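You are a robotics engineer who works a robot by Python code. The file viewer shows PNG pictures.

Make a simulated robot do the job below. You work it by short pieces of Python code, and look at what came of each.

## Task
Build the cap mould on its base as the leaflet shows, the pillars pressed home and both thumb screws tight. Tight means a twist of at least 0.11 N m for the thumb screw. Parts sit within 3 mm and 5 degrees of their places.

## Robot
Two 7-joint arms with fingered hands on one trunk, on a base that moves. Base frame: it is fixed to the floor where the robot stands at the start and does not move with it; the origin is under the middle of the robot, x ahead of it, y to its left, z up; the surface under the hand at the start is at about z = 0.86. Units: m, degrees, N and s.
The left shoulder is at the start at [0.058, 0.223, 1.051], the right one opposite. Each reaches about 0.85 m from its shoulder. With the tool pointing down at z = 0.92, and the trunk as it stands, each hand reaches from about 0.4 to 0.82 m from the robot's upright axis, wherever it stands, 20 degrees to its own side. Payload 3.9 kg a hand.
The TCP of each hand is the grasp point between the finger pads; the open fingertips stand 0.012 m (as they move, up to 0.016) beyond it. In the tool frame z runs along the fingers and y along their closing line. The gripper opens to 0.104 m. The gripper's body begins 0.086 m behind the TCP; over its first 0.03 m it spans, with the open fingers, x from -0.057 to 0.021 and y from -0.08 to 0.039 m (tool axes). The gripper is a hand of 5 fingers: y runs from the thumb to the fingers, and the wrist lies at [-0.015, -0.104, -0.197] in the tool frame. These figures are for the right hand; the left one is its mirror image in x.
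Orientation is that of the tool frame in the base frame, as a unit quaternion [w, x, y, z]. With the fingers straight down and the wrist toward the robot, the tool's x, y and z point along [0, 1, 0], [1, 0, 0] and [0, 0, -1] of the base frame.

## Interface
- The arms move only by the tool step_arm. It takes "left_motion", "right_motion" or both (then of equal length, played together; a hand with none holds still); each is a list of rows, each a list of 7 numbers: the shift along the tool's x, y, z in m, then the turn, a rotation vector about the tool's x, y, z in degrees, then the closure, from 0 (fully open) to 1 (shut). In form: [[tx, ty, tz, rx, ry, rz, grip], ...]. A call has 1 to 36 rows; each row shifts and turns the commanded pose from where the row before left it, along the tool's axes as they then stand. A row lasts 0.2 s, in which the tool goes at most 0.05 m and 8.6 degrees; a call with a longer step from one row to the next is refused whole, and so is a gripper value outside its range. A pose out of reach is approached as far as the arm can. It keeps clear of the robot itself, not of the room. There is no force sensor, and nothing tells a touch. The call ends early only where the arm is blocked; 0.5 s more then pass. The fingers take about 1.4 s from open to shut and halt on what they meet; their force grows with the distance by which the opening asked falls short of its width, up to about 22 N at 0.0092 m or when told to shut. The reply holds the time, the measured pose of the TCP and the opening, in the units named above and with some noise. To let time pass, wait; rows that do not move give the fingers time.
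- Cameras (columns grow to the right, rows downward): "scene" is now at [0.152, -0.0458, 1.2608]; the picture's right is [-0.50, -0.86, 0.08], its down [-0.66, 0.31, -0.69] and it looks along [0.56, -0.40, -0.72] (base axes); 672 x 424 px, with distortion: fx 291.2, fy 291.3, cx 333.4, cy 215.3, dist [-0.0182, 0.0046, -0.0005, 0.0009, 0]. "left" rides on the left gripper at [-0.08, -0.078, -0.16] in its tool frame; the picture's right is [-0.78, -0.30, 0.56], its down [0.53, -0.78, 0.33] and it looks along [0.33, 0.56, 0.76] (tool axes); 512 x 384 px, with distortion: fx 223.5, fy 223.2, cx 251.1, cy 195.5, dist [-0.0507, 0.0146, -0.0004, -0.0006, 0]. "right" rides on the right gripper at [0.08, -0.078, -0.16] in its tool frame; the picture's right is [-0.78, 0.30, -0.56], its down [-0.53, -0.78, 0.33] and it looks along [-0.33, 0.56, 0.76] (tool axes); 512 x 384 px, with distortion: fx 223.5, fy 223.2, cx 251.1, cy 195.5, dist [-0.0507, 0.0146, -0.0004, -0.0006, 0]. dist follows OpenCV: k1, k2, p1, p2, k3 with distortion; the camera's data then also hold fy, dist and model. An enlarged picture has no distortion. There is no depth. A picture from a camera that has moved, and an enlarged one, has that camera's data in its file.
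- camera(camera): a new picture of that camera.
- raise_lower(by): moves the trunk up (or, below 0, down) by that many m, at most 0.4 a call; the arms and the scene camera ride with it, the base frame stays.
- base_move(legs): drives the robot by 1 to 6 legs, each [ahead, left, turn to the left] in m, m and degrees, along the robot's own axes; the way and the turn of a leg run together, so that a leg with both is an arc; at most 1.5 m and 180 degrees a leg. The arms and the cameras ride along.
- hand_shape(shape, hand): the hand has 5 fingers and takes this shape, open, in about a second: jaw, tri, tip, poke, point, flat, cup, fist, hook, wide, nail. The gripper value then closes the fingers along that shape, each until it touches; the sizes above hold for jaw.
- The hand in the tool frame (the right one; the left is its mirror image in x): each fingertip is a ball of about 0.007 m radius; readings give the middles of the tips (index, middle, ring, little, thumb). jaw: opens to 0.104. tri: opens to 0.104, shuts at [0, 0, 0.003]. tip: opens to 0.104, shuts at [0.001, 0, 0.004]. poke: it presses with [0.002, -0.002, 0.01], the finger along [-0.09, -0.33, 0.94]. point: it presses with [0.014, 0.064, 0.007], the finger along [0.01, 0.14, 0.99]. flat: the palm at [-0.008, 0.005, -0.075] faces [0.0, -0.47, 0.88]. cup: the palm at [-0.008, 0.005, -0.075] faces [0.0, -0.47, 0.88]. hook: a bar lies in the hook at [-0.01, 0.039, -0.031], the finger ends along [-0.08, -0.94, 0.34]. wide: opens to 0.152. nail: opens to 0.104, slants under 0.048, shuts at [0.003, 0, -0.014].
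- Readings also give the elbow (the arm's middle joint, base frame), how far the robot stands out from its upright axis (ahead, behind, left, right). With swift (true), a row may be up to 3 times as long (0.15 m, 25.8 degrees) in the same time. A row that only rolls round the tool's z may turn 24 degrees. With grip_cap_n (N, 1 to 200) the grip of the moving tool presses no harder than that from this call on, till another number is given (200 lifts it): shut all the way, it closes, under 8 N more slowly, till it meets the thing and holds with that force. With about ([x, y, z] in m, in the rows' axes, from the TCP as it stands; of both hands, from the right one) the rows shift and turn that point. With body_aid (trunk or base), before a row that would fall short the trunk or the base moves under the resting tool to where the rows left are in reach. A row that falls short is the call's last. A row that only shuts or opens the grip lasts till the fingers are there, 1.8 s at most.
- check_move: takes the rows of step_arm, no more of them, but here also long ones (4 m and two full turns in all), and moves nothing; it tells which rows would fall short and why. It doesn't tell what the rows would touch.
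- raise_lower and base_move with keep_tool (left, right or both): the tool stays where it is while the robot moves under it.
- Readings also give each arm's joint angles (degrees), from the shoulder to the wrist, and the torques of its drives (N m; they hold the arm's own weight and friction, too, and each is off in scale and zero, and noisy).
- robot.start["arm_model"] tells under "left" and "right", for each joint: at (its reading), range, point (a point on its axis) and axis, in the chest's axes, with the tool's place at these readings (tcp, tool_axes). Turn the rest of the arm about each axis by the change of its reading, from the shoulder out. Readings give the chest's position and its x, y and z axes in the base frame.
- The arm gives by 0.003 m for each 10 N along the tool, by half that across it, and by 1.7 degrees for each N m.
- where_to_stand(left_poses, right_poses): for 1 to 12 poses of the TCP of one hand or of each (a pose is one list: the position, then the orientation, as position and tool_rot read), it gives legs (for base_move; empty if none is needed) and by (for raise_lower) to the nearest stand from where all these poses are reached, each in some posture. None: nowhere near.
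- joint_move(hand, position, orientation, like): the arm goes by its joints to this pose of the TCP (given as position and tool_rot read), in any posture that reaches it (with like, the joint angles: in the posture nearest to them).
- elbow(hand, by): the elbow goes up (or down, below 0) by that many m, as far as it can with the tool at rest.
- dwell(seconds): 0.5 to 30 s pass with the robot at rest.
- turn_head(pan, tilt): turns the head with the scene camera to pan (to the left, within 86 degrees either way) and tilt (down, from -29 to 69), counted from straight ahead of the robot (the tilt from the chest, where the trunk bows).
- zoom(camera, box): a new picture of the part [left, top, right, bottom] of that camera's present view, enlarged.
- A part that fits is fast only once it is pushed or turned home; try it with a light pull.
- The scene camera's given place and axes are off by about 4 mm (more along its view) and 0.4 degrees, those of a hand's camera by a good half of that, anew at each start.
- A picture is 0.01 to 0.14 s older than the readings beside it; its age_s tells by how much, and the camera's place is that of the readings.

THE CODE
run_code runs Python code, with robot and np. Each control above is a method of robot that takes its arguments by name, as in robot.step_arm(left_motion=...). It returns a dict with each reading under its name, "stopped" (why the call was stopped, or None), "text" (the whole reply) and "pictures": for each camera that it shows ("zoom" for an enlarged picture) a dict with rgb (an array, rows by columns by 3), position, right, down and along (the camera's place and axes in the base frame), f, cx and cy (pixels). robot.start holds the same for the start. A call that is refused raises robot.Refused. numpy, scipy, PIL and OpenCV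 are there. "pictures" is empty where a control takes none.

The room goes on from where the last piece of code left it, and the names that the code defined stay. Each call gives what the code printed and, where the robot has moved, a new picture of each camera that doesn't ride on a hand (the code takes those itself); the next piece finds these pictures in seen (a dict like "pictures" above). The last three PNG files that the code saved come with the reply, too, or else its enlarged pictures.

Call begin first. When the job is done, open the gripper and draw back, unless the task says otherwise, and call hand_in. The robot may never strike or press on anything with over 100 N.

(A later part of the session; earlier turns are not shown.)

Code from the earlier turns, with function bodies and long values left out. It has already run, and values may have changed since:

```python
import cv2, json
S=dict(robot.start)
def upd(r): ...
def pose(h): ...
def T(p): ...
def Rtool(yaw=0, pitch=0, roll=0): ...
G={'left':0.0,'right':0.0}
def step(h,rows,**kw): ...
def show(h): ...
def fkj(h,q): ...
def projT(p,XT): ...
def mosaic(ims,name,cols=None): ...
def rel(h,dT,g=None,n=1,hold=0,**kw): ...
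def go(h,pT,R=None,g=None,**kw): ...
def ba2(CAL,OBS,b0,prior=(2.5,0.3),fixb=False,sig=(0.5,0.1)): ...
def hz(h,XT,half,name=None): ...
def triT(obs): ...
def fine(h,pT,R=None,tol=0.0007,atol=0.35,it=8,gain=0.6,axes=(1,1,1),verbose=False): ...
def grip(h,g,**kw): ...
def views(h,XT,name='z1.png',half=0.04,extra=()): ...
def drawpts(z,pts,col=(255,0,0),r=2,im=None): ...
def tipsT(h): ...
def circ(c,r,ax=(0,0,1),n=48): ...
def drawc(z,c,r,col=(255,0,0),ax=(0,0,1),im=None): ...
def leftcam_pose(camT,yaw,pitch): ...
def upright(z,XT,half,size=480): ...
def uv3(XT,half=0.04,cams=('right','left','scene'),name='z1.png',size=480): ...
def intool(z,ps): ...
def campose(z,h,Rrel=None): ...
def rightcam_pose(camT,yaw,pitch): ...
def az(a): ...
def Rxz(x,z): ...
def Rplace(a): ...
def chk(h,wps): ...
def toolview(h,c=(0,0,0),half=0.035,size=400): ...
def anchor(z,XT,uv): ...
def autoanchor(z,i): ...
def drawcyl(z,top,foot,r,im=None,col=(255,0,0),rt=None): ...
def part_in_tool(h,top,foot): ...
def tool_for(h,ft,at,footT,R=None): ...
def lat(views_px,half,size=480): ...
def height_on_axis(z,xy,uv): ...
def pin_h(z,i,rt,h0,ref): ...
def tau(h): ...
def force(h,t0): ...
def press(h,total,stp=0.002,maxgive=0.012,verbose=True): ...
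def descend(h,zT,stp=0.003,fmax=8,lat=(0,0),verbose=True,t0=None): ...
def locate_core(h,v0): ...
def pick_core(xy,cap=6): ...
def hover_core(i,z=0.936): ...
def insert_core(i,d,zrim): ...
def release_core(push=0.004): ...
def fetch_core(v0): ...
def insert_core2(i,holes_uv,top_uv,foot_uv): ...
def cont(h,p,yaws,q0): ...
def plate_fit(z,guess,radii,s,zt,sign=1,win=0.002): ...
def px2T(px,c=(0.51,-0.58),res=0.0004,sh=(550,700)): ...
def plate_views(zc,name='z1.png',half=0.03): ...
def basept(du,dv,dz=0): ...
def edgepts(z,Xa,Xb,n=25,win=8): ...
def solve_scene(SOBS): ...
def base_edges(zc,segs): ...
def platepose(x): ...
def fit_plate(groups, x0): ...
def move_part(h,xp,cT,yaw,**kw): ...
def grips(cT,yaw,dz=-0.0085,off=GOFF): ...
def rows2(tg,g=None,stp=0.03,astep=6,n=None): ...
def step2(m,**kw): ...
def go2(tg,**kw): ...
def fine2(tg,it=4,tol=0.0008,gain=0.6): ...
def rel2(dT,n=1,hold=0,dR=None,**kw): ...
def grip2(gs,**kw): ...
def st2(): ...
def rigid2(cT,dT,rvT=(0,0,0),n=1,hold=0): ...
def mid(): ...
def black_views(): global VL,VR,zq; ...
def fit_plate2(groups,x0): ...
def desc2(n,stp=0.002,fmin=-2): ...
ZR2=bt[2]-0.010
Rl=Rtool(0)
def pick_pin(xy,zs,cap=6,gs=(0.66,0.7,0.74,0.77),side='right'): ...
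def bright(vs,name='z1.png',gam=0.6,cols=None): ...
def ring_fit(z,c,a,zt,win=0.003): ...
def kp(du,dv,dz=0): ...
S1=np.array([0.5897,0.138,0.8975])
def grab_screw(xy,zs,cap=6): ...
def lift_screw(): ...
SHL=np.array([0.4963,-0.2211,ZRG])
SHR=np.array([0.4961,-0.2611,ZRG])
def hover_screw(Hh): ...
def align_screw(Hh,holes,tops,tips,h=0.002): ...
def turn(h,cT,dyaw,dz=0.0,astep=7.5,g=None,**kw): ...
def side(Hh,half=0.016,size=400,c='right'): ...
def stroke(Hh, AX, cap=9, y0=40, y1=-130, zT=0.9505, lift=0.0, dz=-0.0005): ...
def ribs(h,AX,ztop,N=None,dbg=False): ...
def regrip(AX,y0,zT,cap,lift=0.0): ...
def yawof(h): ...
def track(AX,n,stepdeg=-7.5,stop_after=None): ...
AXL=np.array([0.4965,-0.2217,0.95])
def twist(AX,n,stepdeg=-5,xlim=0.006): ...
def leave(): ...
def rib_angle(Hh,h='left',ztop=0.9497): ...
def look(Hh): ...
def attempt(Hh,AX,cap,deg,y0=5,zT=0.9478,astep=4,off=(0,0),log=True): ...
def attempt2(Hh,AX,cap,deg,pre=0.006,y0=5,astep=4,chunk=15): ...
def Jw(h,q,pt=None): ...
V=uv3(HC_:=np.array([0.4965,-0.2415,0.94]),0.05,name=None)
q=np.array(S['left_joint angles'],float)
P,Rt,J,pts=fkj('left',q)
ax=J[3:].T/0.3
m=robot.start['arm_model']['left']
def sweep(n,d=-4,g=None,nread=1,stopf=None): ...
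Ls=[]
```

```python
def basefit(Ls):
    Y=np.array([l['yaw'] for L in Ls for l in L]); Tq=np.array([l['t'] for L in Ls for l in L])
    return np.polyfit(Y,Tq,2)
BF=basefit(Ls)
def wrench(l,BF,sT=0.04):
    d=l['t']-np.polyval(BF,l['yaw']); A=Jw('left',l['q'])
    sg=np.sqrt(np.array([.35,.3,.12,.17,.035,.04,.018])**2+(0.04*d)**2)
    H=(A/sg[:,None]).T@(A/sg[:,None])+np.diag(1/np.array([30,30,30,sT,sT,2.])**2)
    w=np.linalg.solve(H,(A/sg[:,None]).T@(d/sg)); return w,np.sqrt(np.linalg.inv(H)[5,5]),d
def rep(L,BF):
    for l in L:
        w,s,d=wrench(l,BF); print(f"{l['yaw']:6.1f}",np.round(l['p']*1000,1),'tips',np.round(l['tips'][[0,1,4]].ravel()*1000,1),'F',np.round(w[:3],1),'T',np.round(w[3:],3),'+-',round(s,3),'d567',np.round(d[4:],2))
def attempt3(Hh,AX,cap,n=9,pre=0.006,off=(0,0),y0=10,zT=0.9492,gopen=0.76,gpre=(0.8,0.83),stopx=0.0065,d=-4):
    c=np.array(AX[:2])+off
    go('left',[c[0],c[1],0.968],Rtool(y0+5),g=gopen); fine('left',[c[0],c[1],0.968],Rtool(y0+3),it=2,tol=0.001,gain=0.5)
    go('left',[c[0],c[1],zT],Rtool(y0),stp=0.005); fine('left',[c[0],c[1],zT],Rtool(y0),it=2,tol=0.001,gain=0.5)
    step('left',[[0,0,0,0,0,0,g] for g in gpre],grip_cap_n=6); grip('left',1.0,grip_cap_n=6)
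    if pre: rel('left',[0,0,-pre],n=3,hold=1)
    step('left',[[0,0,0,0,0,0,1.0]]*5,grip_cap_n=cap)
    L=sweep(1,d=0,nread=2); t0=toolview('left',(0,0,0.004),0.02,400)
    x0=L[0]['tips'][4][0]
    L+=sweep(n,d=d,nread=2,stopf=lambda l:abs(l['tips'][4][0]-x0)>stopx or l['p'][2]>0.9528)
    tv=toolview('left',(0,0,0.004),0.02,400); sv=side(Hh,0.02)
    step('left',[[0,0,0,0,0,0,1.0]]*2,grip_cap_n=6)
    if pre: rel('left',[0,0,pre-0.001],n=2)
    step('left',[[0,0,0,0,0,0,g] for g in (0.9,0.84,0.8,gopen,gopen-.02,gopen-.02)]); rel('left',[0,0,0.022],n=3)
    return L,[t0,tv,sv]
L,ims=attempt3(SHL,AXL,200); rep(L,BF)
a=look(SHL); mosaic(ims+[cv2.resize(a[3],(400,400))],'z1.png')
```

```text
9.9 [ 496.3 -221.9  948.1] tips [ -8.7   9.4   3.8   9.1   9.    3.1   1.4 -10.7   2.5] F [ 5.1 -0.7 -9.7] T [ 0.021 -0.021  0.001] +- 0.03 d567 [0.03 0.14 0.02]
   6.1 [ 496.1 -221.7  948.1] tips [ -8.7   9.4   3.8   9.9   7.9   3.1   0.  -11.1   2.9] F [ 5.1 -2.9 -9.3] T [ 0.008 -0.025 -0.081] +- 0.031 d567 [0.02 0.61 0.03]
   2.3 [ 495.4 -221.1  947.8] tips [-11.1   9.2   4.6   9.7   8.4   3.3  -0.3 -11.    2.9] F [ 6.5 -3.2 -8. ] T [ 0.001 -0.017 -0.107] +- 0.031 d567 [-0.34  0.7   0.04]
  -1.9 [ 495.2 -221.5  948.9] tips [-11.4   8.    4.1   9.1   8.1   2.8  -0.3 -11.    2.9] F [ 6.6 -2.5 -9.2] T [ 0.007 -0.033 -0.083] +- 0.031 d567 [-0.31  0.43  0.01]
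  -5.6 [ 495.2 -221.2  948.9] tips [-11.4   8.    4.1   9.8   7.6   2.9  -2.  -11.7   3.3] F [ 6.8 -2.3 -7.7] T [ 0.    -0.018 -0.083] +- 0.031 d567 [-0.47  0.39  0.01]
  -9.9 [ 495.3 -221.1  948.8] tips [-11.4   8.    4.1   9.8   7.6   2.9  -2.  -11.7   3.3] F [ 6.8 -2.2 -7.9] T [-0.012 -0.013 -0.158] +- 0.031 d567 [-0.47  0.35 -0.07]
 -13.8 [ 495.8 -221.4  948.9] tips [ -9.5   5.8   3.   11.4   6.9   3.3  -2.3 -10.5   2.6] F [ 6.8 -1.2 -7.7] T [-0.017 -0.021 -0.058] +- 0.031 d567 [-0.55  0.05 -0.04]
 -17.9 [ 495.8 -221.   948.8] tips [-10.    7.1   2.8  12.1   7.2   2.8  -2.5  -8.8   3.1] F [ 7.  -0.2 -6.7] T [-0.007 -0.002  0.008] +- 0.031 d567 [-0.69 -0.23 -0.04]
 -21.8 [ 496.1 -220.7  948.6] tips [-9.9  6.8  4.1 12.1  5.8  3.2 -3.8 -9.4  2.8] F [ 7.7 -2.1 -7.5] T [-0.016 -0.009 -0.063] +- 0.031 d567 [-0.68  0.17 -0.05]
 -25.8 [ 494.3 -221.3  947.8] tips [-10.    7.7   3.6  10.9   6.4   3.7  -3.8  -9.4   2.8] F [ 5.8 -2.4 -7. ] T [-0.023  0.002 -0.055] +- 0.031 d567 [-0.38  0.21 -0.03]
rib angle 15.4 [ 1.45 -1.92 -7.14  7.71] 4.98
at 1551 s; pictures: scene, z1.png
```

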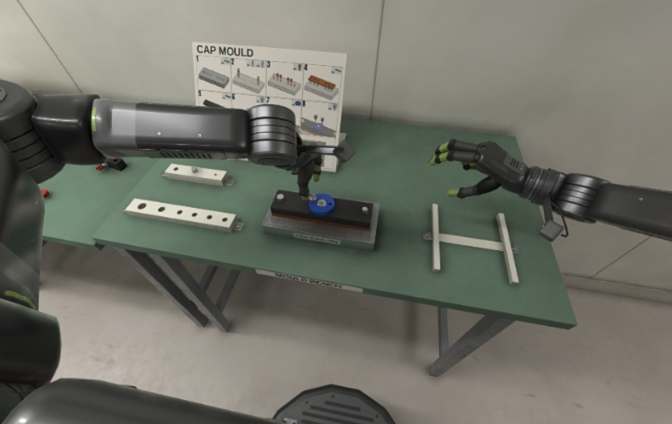

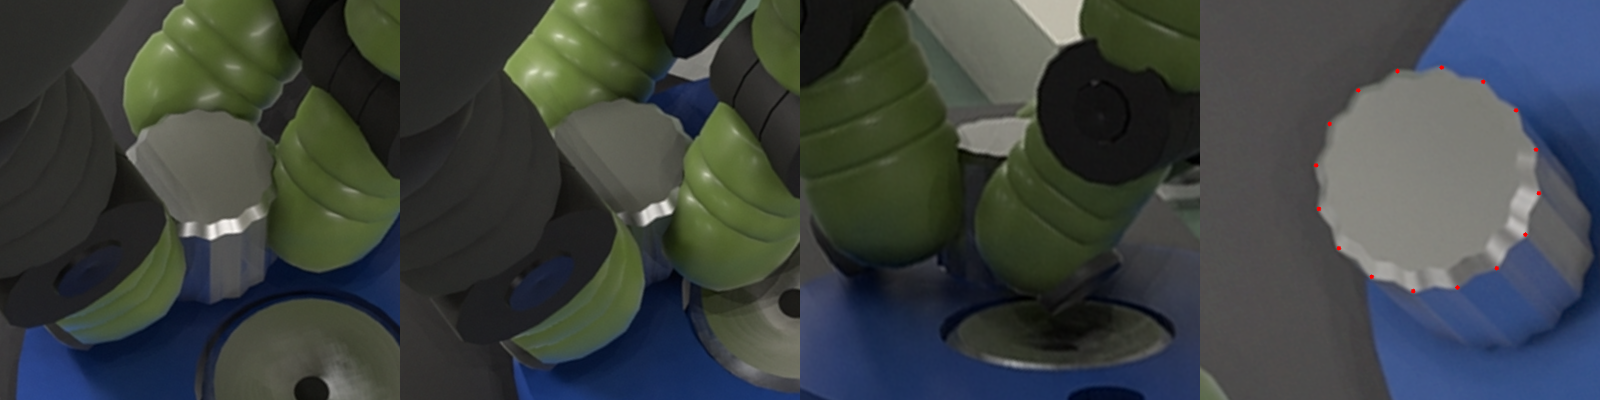

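```python
go('left',[AXL[0],AXL[1],1.01],Rtool(0),g=0.5)
shp={}
for s in ['tip','jaw','wide','nail','tri']:
    upd(robot.hand_shape(shape=s,hand='left')); G['left']=0.0
    for g in (0.7,0.82,0.9):
        grip('left',g); ts=[]
        for k in range(3): step('left',[[0,0,0,0,0,0,g]]*2); ts.append(S['left_fingertips'])
        print(s,g,S['left_finger_gap'],np.round(np.mean(ts,0)*1000,1).tolist())
        if g==0.82: shp[s]=[upright(hz('right',T(pose('left')[0])+[0,0,0.02],0.06),T(pose('left')[0])+[0,0,0.02],0.055,320),toolview('left',(0,0,0),0.05,320)]
bright([shp[s][0] for s in shp]+[shp[s][1] for s in shp],cols=5)
```

```text
tip 0.7 0.0305 [[0.3, 23.0, 4.4], [8.6, -4.4, -47.0], [24.6, -7.2, -55.5], [37.2, -8.1, -61.3], [0.3, -24.4, 3.3]]
tip 0.82 0.0199 [[0.3, 16.4, 4.0], [8.6, -4.4, -47.0], [24.6, -7.2, -55.5], [36.4, -7.2, -61.4], [-0.4, -16.6, 3.0]]
tip 0.9 0.0105 [[-1.7, 12.1, 4.3], [8.6, -4.4, -47.0], [24.6, -7.2, -55.5], [37.4, -7.6, -61.8], [0.1, -12.6, 3.2]]
jaw 0.7 0.0319 [[-5.8, 23.3, 4.0], [10.3, 23.9, 4.1], [28.2, 22.9, 0.2], [43.5, 25.4, -12.1], [-0.1, -24.3, 3.1]]
jaw 0.82 0.0197 [[-6.4, 15.7, 3.5], [11.2, 16.7, 4.5], [28.6, 17.6, -0.2], [43.0, 19.1, -11.5], [-0.6, -17.0, 2.9]]
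jaw 0.9 0.0123 [[-6.3, 11.7, 3.4], [11.2, 12.4, 4.1], [28.7, 13.4, -0.6], [43.2, 15.3, -11.7], [1.4, -13.8, 1.2]]
wide 0.7 0.0454 [[-6.4, 30.2, 3.1], [10.8, 29.7, 4.2], [26.1, 31.3, 0.2], [42.0, 32.3, -11.6], [0.0, -30.7, 2.4]]
wide 0.82 0.0288 [[-5.6, 20.3, 4.0], [11.4, 20.4, 4.2], [26.6, 21.1, -0.6], [42.2, 24.0, -11.2], [-0.4, -21.8, 3.1]]
wide 0.9 0.0135 [[-5.6, 14.8, 3.6], [11.3, 14.9, 3.2], [26.7, 14.7, -0.4], [43.6, 18.1, -12.8], [0.1, -14.4, 2.5]]
nail 0.7 0.0308 [[-2.6, 22.5, -13.9], [8.7, -4.2, -47.0], [24.7, -7.1, -54.9], [35.9, -7.9, -61.3], [-1.0, -23.7, -15.1]]
nail 0.82 0.0179 [[-3.3, 16.4, -12.8], [8.9, -3.9, -47.8], [25.3, -7.1, -55.3], [36.1, -8.6, -61.2], [-2.4, -16.5, -15.1]]
nail 0.9 0.011 [[-2.9, 12.7, -13.9], [8.7, -3.5, -46.8], [25.3, -7.1, -55.3], [35.8, -8.0, -62.1], [-3.5, -13.1, -14.9]]
tri 0.7 0.031 [[-8.9, 22.6, 4.1], [9.1, 21.8, 4.1], [25.3, -7.1, -55.3], [35.8, -8.0, -62.1], [0.8, -23.5, 2.7]]
tri 0.82 0.019 [[-9.3, 15.9, 4.1], [8.9, 15.7, 3.7], [25.0, -7.1, -54.5], [35.8, -7.9, -61.6], [0.5, -17.2, 2.3]]
tri 0.9 0.0108 [[-8.5, 11.9, 4.2], [8.6, 12.3, 4.1], [25.2, -6.9, -54.4], [36.6, -8.0, -62.9], [-0.6, -13.2, 3.4]]
at 1603 s; pictures: scene, z1.png
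```

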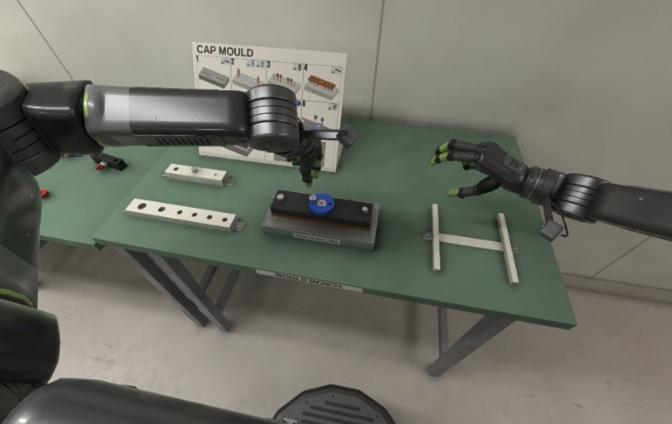

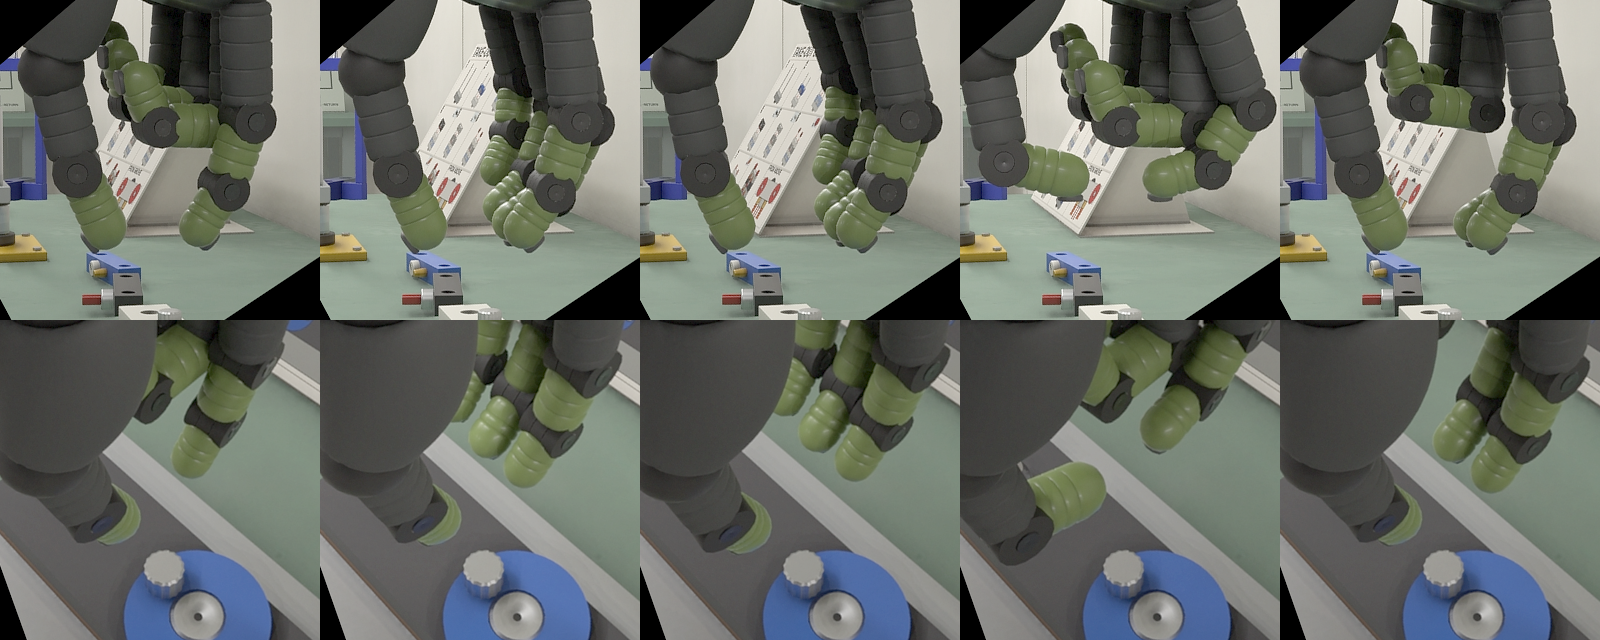

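```python
grip('left',0.5); upd(robot.hand_shape(shape='tip',hand='left')); G['left']=0.0; grip('left',0.7)
L,ims=attempt3(SHL,AXL,200,n=9,pre=0.003,off=(0.0,0.0),stopx=0.006); rep(L,BF)
a=look(SHL); mosaic(ims+[cv2.resize(a[3],(400,400))],'z1.png')
```

```text
10.1 [ 495.8 -220.3  947.9] tips [ -1.1  13.    3.4   8.3  -1.5 -58.9   0.3 -10.5   1.1] F [-2.1 -1.4 -3.8] T [ 0.011 -0.023  0.024] +- 0.03 d567 [ 0.74  0.19 -0.01]
   6.1 [ 495.8 -220.3  947.9] tips [ -1.1  13.    3.4   8.3  -1.5 -58.9   0.3 -10.5   1.1] F [-2.6 -0.4 -3.8] T [ 0.002 -0.036 -0.022] +- 0.03 d567 [ 0.75  0.   -0.07]
   2.3 [ 495.9 -220.1  947.8] tips [ -1.1  13.    3.4   8.3  -1.5 -58.9  -0.7 -10.5   1.8] F [-2.3 -1.9 -3.8] T [-0.007 -0.032 -0.042] +- 0.03 d567 [ 0.74  0.35 -0.02]
  -1.6 [ 496.5 -219.7  948.4] tips [ -1.1  13.    3.4   8.3  -1.5 -58.9  -1.5 -11.4   1.9] F [-0.7 -2.4 -4.6] T [-0.01  -0.014 -0.058] +- 0.03 d567 [0.59 0.46 0.  ]
  -5.5 [ 496.6 -219.2  948.4] tips [ -1.3  12.1   2.8   8.3  -1.5 -58.9  -3.1 -11.    2.5] F [-0.2 -2.1 -4.9] T [-0.015 -0.02  -0.063] +- 0.03 d567 [ 0.47  0.35 -0.01]
  -9.8 [ 496.2 -219.8  948.5] tips [ -0.3  12.7   2.9   8.3  -1.5 -58.9  -3.1 -11.    2.5] F [-1.1 -3.5 -4.7] T [-0.016 -0.012 -0.139] +- 0.031 d567 [ 0.66  0.65 -0.02]
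 -13.5 [ 496.4 -219.8  948.6] tips [ -1.6  12.3   3.    8.3  -1.5 -58.9  -3.1 -11.    2.5] F [-2.2 -2.5 -2.8] T [ 0.009 -0.021 -0.171] +- 0.031 d567 [ 0.59  0.45 -0.08]
 -17.5 [ 496.6 -219.8  948.7] tips [ -1.6  12.3   3.    8.3  -1.5 -58.9  -3.1 -11.    2.5] F [-2.2 -2.9 -2.5] T [-0.018 -0.012 -0.2  ] +- 0.031 d567 [ 0.61  0.57 -0.06]
 -21.2 [ 496.6 -219.9  948.5] tips [ -1.   13.1   3.    8.3  -1.5 -58.9  -3.1 -11.    2.5] F [-2.1 -1.1 -3.2] T [-0.012 -0.025 -0.257] +- 0.032 d567 [ 0.45  0.13 -0.18]
 -25.4 [ 496.4 -219.8  948.2] tips [ -1.5  12.7   4.    8.3  -1.5 -58.9  -2.5 -11.6   1.6] F [-3.6 -2.2 -3.7] T [-0.008 -0.01  -0.249] +- 0.032 d567 [ 0.77  0.22 -0.13]
rib angle 6.4 [ 0.23 -1.12  6.45  7.69] 4.98
at 1633 s; pictures: scene, z1.png
```

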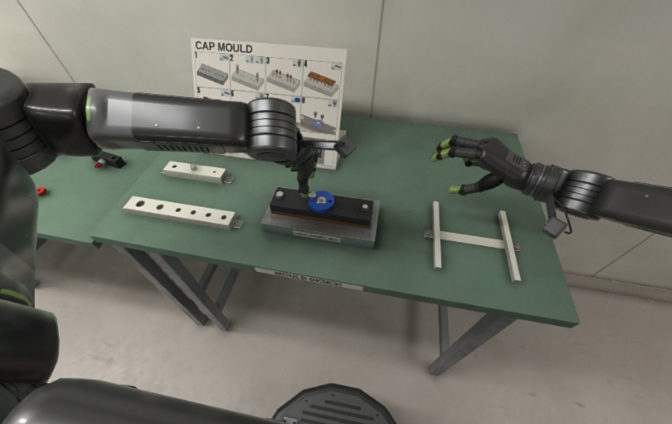

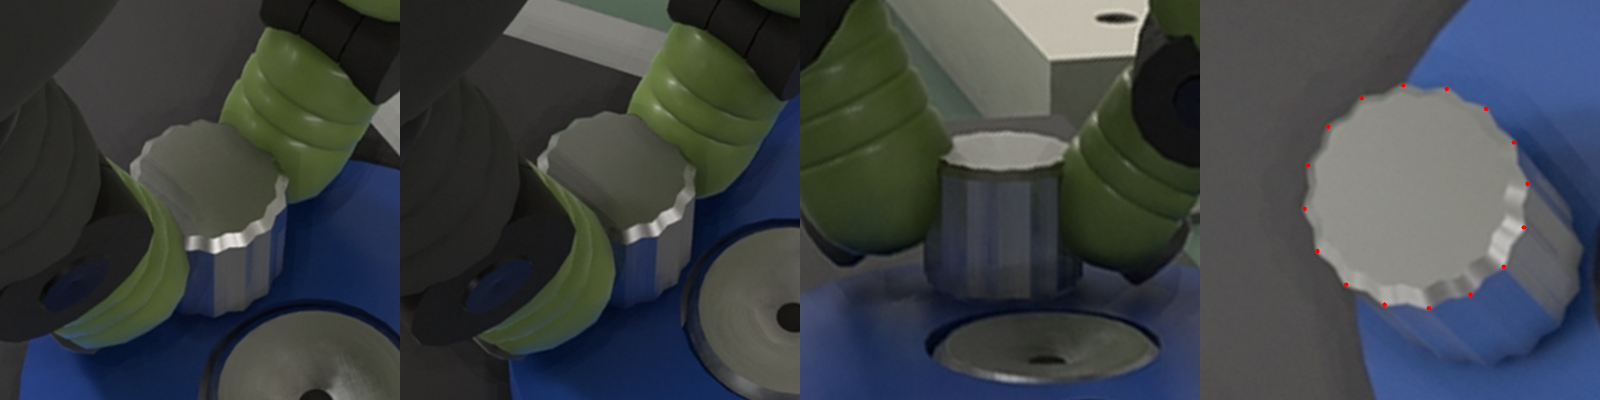

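```python
prevL=a[0]
go('left',[AXL[0],AXL[1],1.01],Rtool(0),g=0.5); upd(robot.hand_shape(shape='tri',hand='left')); G['left']=0.0; grip('left',0.62)
go('left',[0.53,-0.05,1.0],Rl,stp=0.03); go('left',[S1[0],S1[1],0.99],Rl,stp=0.03)
go('left',[S1[0],S1[1],0.93],Rl,stp=0.015); fine('left',[S1[0],S1[1],0.93],Rl,it=3); show('left')
Ht=np.array([S1[0],S1[1],0.8975])
V=uv3(Ht,0.025,name=None); r_=rib_angle(Ht,ztop=0.8975); print(r_[1],r_[2])
bright(V+[dict(rgb=cv2.resize(r_[3],(480,480)))],cols=4)
```

```text
left T [0.5891 0.1385 0.9311] yaw,pitch,roll [ 0.04 -0.12  0.23] gap 0.0377 q [90.1, 60.4, -104.3, 63.5, 94.3, -39.3, 3.1] t 1643.2
[ 1.02  1.71 10.77  7.12] 3.73
at 1643 s; pictures: scene, z1.png
```

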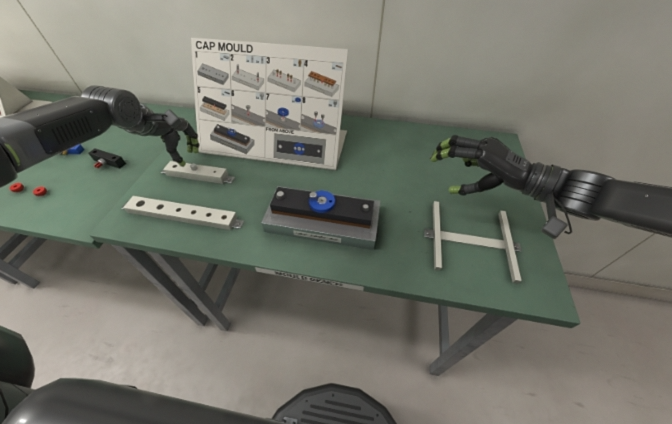

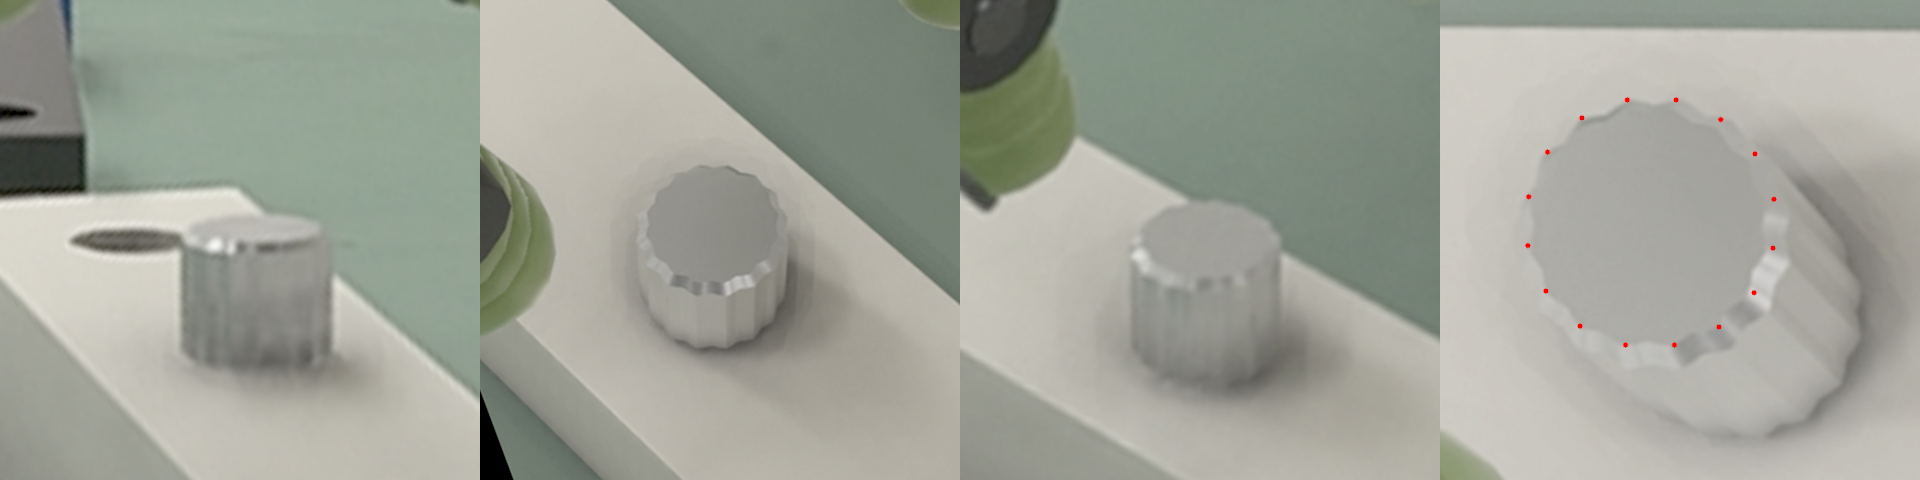

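```python
grab_screw([0.5902,0.1388],ZR2)
```

```text
left T [0.5899 0.1387 0.8973] yaw,pitch,roll [0.04 0.13 0.19] gap 0.0291 q [85.1, 58.8, -103.3, 60.8, 95.4, -35.3, 1.5] t 1647.5
left T [0.59   0.1387 0.8972] yaw,pitch,roll [0.04 0.13 0.19] gap 0.0055 q [85.1, 58.8, -103.3, 60.8, 95.4, -35.3, 1.5] t 1650.4
[[-0.0088, 0.0096, 0.0048], [0.0086, 0.0082, 0.0037], [0.0005, -0.0144, 0.0029]]
at 1650 s; pictures: scene, z1.png
```

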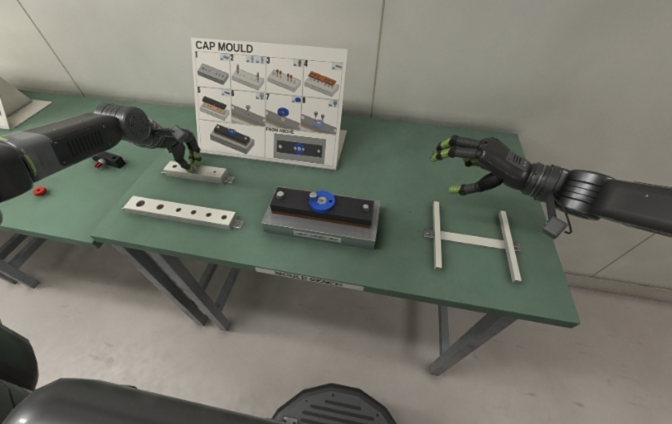

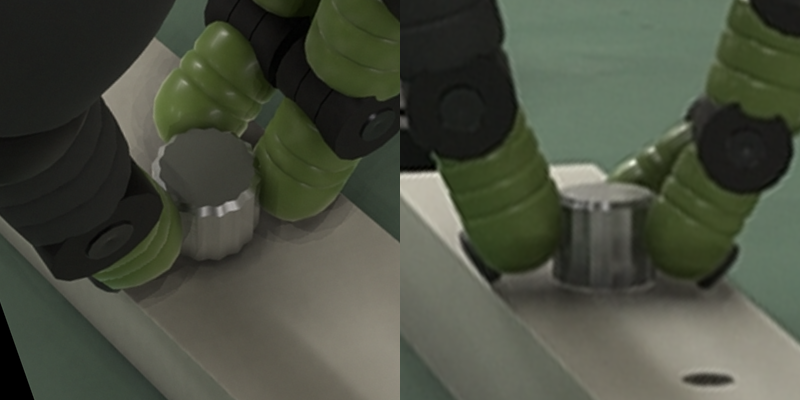

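```python
lift_screw()
```

```text
[590.6 138.5 905. ] [-1.2  0.2  0.4] 0.0029
[590.3 139.5 913. ] [ 0.1  0.1 -0.9] 0.0038
[590.5 139.1 920.9] [ 0.6  0.2 -1.8] 0.003
[[-0.0098, 0.0107, 0.0046], [0.0091, 0.0078, 0.0038], [0.0003, -0.0115, 0.003]]
at 1654 s; pictures: scene, z1.png
```

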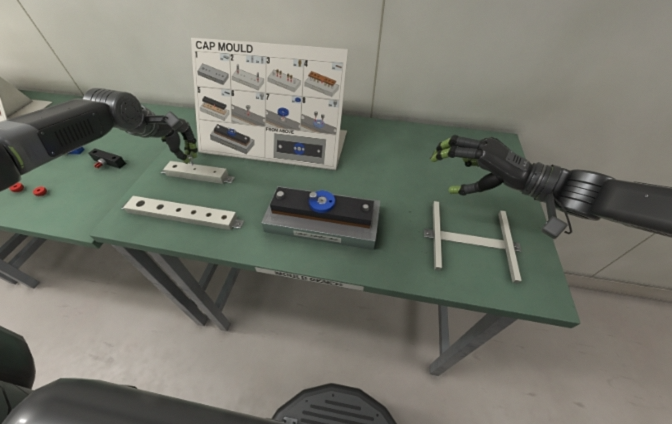

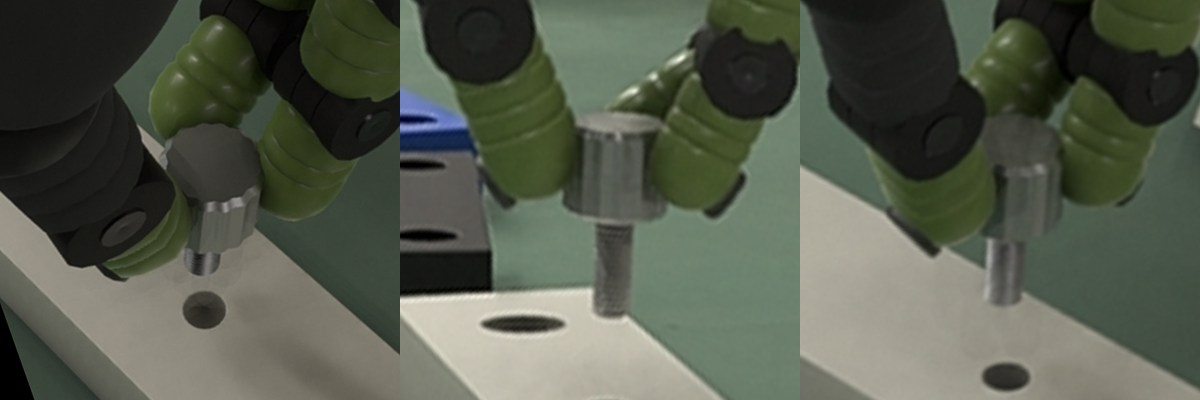

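```python
hover_screw(SHR)
V=uv3(SHR+[0,0,0.015],0.025,name=None); bright(V)
for v_ in V: print(np.round(projT(v_,np.array([SHR,SHR+[0,0,0.006],SHR+[0,0,0.036]])),1).tolist())
```

```text
left T [ 0.4958 -0.2613  0.9719] yaw,pitch,roll [-0.06 -0.09  0.07] gap 0.0045 q [93.5, 34.3, -101.0, 109.4, 51.6, -73.0, 83.4] t 1662.9
[[239.5, 375.4], [239.5, 321.4], [239.5, 43.9]]
[[239.5, 309.6], [239.5, 282.5], [239.5, 125.8]]
[[239.5, 335.2], [239.5, 297.3], [239.5, 99.9]]
at 1663 s; pictures: scene, z1.png
```

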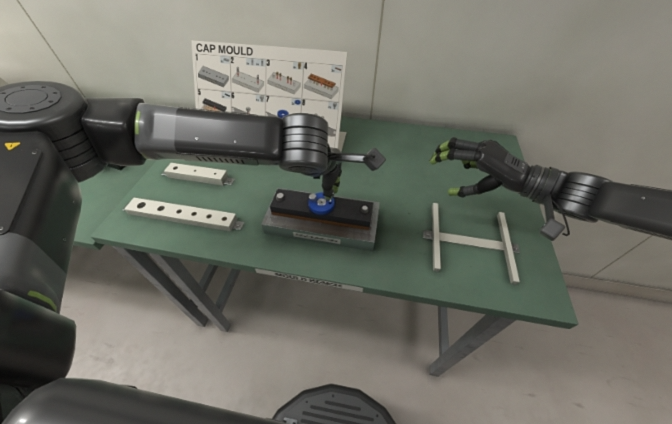

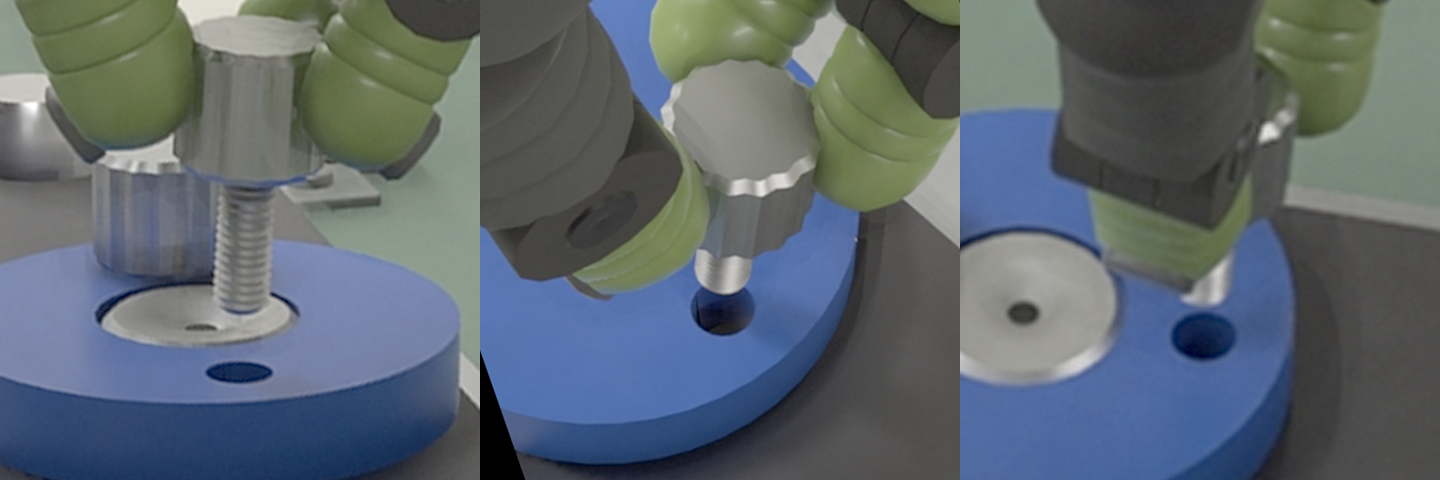

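```python
out=align_screw(SHR,[(239.5,372),(242,309),(244,336)],[(259,35),(261,119)],[(242,308),(242.5,273),(243,289)],0.0025)
V=uv3(SHR+[0,0,0.01],0.018,name=None); bright(V)
```

```text
tip off [0.4 0.3 7. ] [0.15 0.15] [0.03 0.09 0.07] len 0.029713529804540985 tilt [ 2.4718 -2.5374]
left T [ 0.4939 -0.2602  0.9677] yaw,pitch,roll [-0.    2.33 -2.65] gap 0.0041 q [91.8, 36.6, -100.8, 112.0, 47.0, -70.8, 86.3] t 1665.5
[ 0.4942 -0.2603  0.9673]
at 1666 s; pictures: scene, z1.png
```

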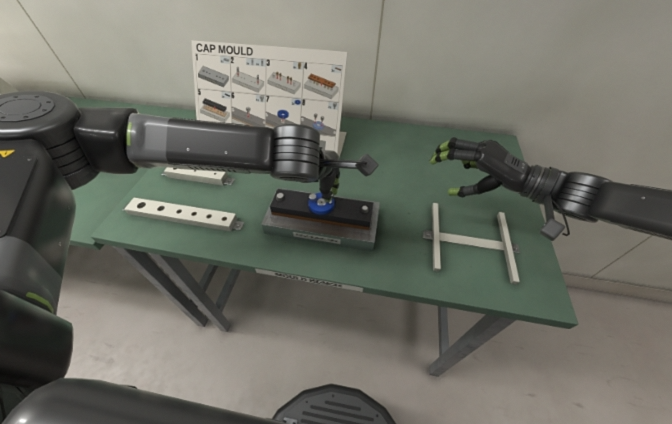

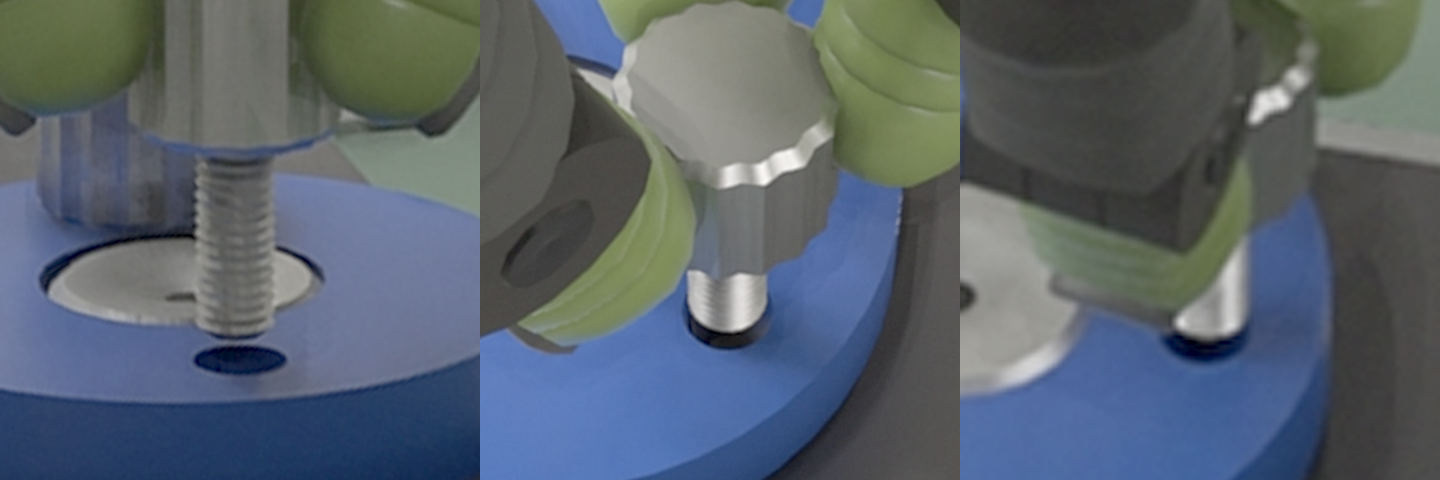

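```python
d=lat([(V[0],4.5),(V[1],-0.5),(V[2],-6)],0.018); print(d)
rel('left',d,hold=1); show('left')
ok=descend('left',0.9495,0.0015,2.8); print(ok)
V=uv3(SHR+[0,0,0.01],0.018,name=None); bright(V)
```

```text
[0.0005 0.0005 0.    ]
left T [ 0.494  -0.26    0.9678] yaw,pitch,roll [-0.    2.33 -2.65] gap 0.0041 q [91.8, 36.6, -100.8, 112.0, 46.9, -70.8, 86.3] t 1666.0
0 [ 494.  -260.   967.8] lag 1.4 F [0.  0.1 0.1] 0.0041
1 [ 494.4 -260.2  963.4] lag -1.6 F [-1.   0.5  1.2] 0.0041
2 [ 495.2 -259.4  963.5] lag -0.1 F [-1.   0.6  1.3] 0.0041
3 [ 495.8 -259.7  963.5] lag 1.3 F [-0.1 -0.   0.5] 0.0041
4 [ 494.  -258.6  960.1] lag -0.7 F [-0.2  0.1  0.4] 0.0039
5 [ 494.5 -259.   959.8] lag 0.4 F [-0.6  0.4  0.7] 0.0035
6 [ 495.1 -258.1  959.1] lag 1.2 F [-0.7  0.4  1.2] 0.0035
7 [ 494.9 -258.5  958.2] lag 1.7 F [ 0.4 -0.5 -0.1] 0.0037
8 [ 494.9 -259.7  955.4] lag 0.3 F [0.2 0.2 0. ] 0.0042
9 [ 496.6 -259.4  954.4] lag 0.7 F [-0.  -0.8  1. ] 0.0042
10 [ 496.  -260.1  952.1] lag -0.2 F [ 0.9 -1.4  0.4] 0.0042
11 [ 495.7 -258.8  953. ] lag 2.1 F [ 1.5 -1.   2.9] 0.0047
False
at 1673 s; pictures: scene, z1.png
```

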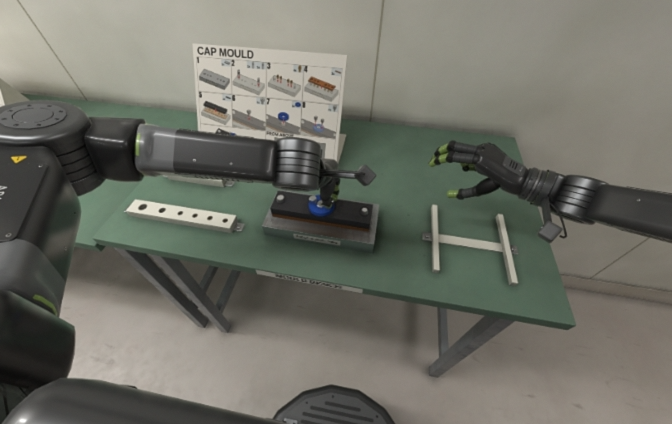

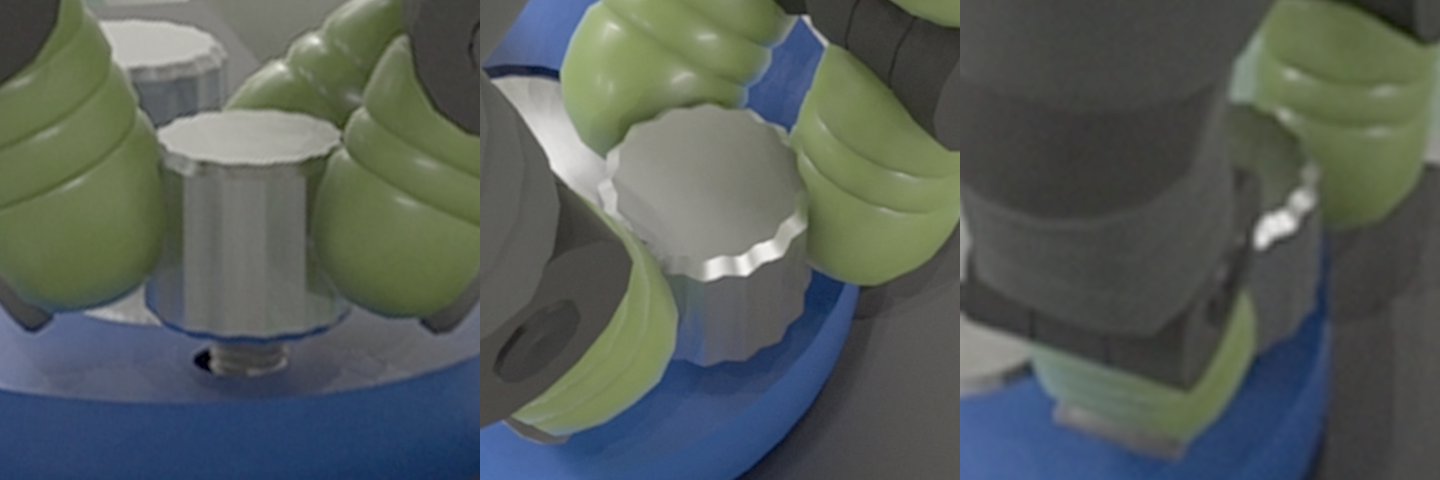

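```python
AXR=np.array([0.4961,-0.2614,0.95])
rel('left',[-0.0005,-0.0007,0],hold=1)
step('left',[[0,0,0,0,0,0,1.0]]*3,grip_cap_n=9); t0=tau('left'); a0=side(SHR)
turn('left',AXR,-60,dz=-0.0007); show('left'); a1=side(SHR); print(np.round(np.array(S['left_fingertips'])[[0,1,4]]*1000,1).tolist())
turn('left',AXR,-60,dz=-0.0007); show('left'); a2=side(SHR); print(np.round(np.array(S['left_fingertips'])[[0,1,4]]*1000,1).tolist())
bright([a0,a1,a2,toolview('left',(0,0,0.004),0.03,400)],cols=4)
```

```text
left T [ 0.4983 -0.2599  0.9519] yaw,pitch,roll [-59.93   2.41  -2.42] gap 0.004 q [92.1, 42.2, -104.2, 95.6, 100.0, -37.9, -12.3] t 1676.3
[[-10.1, 11.0, 5.8], [9.2, 9.6, 3.6], [0.1, -11.9, 2.2]]
left T [ 0.4969 -0.2625  0.9516] yaw,pitch,roll [-119.77    2.89   -2.21] gap 0.0047 q [83.6, 24.2, -90.0, 59.8, 125.8, -83.6, -88.4] t 1678.4
[[-8.6, 8.9, 4.3], [8.9, 7.9, 3.7], [2.5, -11.9, 3.0]]
at 1678 s; pictures: scene, z1.png
```

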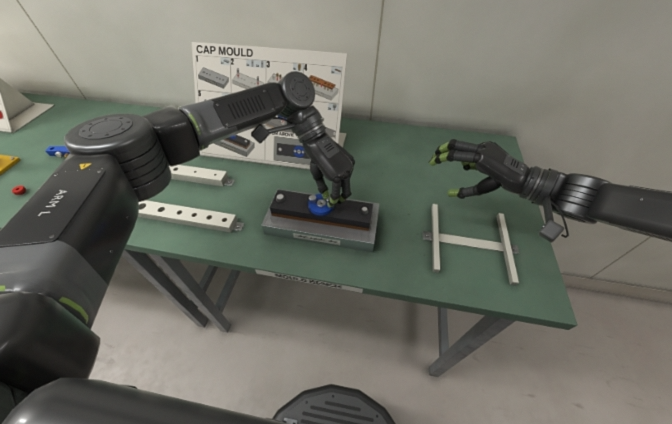

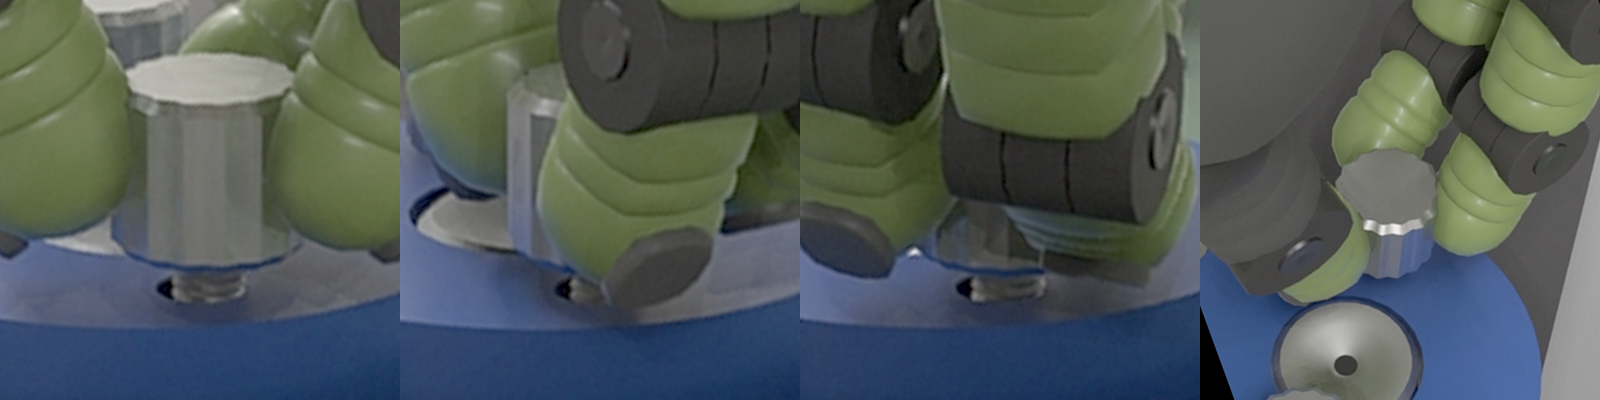

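```python
AXR=np.array([0.4966,-0.2616,0.95])
ims=[]
for k in range(2):
    a,ta,tb=stroke(SHR,AXR,cap=9,y0=36,y1=-120,zT=0.9508,lift=0.017); ims+= [a,ta,tb]
bright(ims,cols=3)
```

```text
[ 498.6 -260.3  950.6] 0.0112 [19.36  0.31  4.67  0.01  0.49 -0.03  0.  ] [86.9, 26.5, -93.2, 64.8, 126.7, -79.8, -87.8] 1697.9
[ 496.4 -262.4  951.5] 0.0085 [18.94  0.09  4.73  1.35  1.37 -1.03  0.09] [88.0, 26.3, -96.5, 65.4, 128.4, -77.9, -88.2] 1717.6
at 1718 s; pictures: scene, z1.png
```

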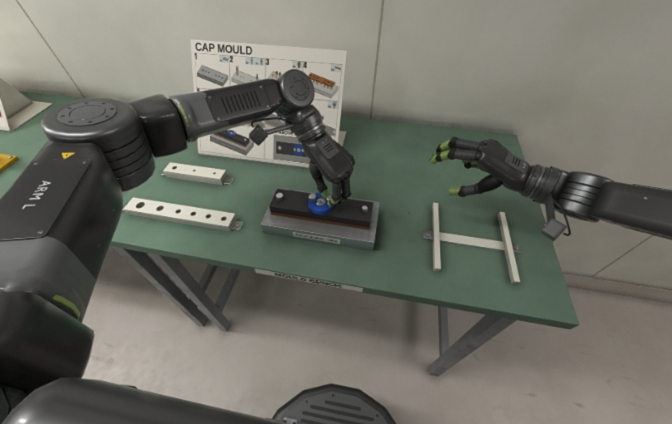

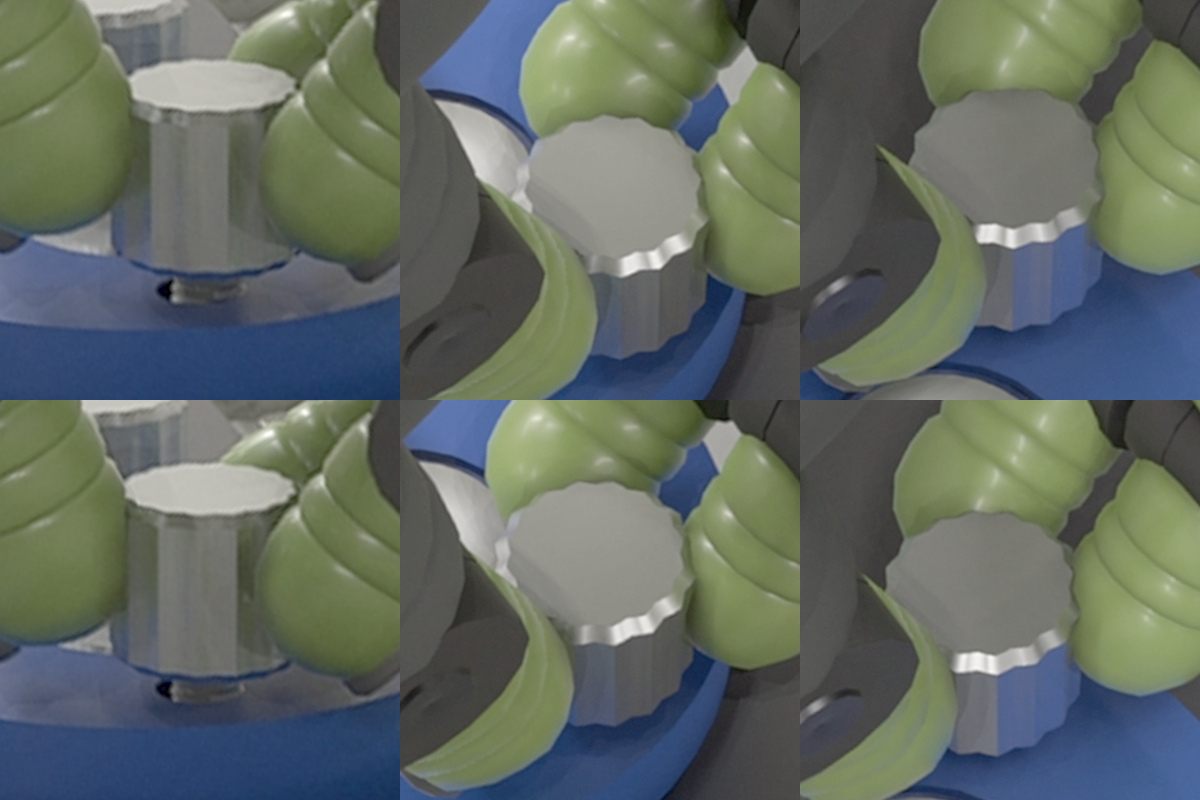

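```python
ims=[]
for k in range(3):
    a,ta,tb=stroke(SHR,AXR,cap=9,y0=36,y1=-120,zT=0.9503,lift=0.017); ims+= [a,ta,tb]
bright(ims[0::3]+ims[2::3],cols=3)
```

```text
[ 496.6 -261.8  949.4] 0.0064 [17.72  0.17  4.37  0.38  0.87 -0.83  0.06] [88.9, 26.2, -98.3, 65.3, 129.8, -77.3, -88.9] 1739.0
[ 498.8 -261.   950.4] 0.0083 [20.8  -0.46  5.74  0.47  0.91  0.36 -0.02] [87.0, 25.5, -96.5, 63.8, 128.1, -77.9, -89.3] 1759.0
[ 497.8 -260.4  949.4] 0.0101 [19.39  0.3   5.08  1.23  1.05 -0.2   0.08] [87.8, 25.6, -97.2, 64.3, 128.5, -77.9, -88.8] 1779.3
at 1779 s; pictures: scene, z1.png
```

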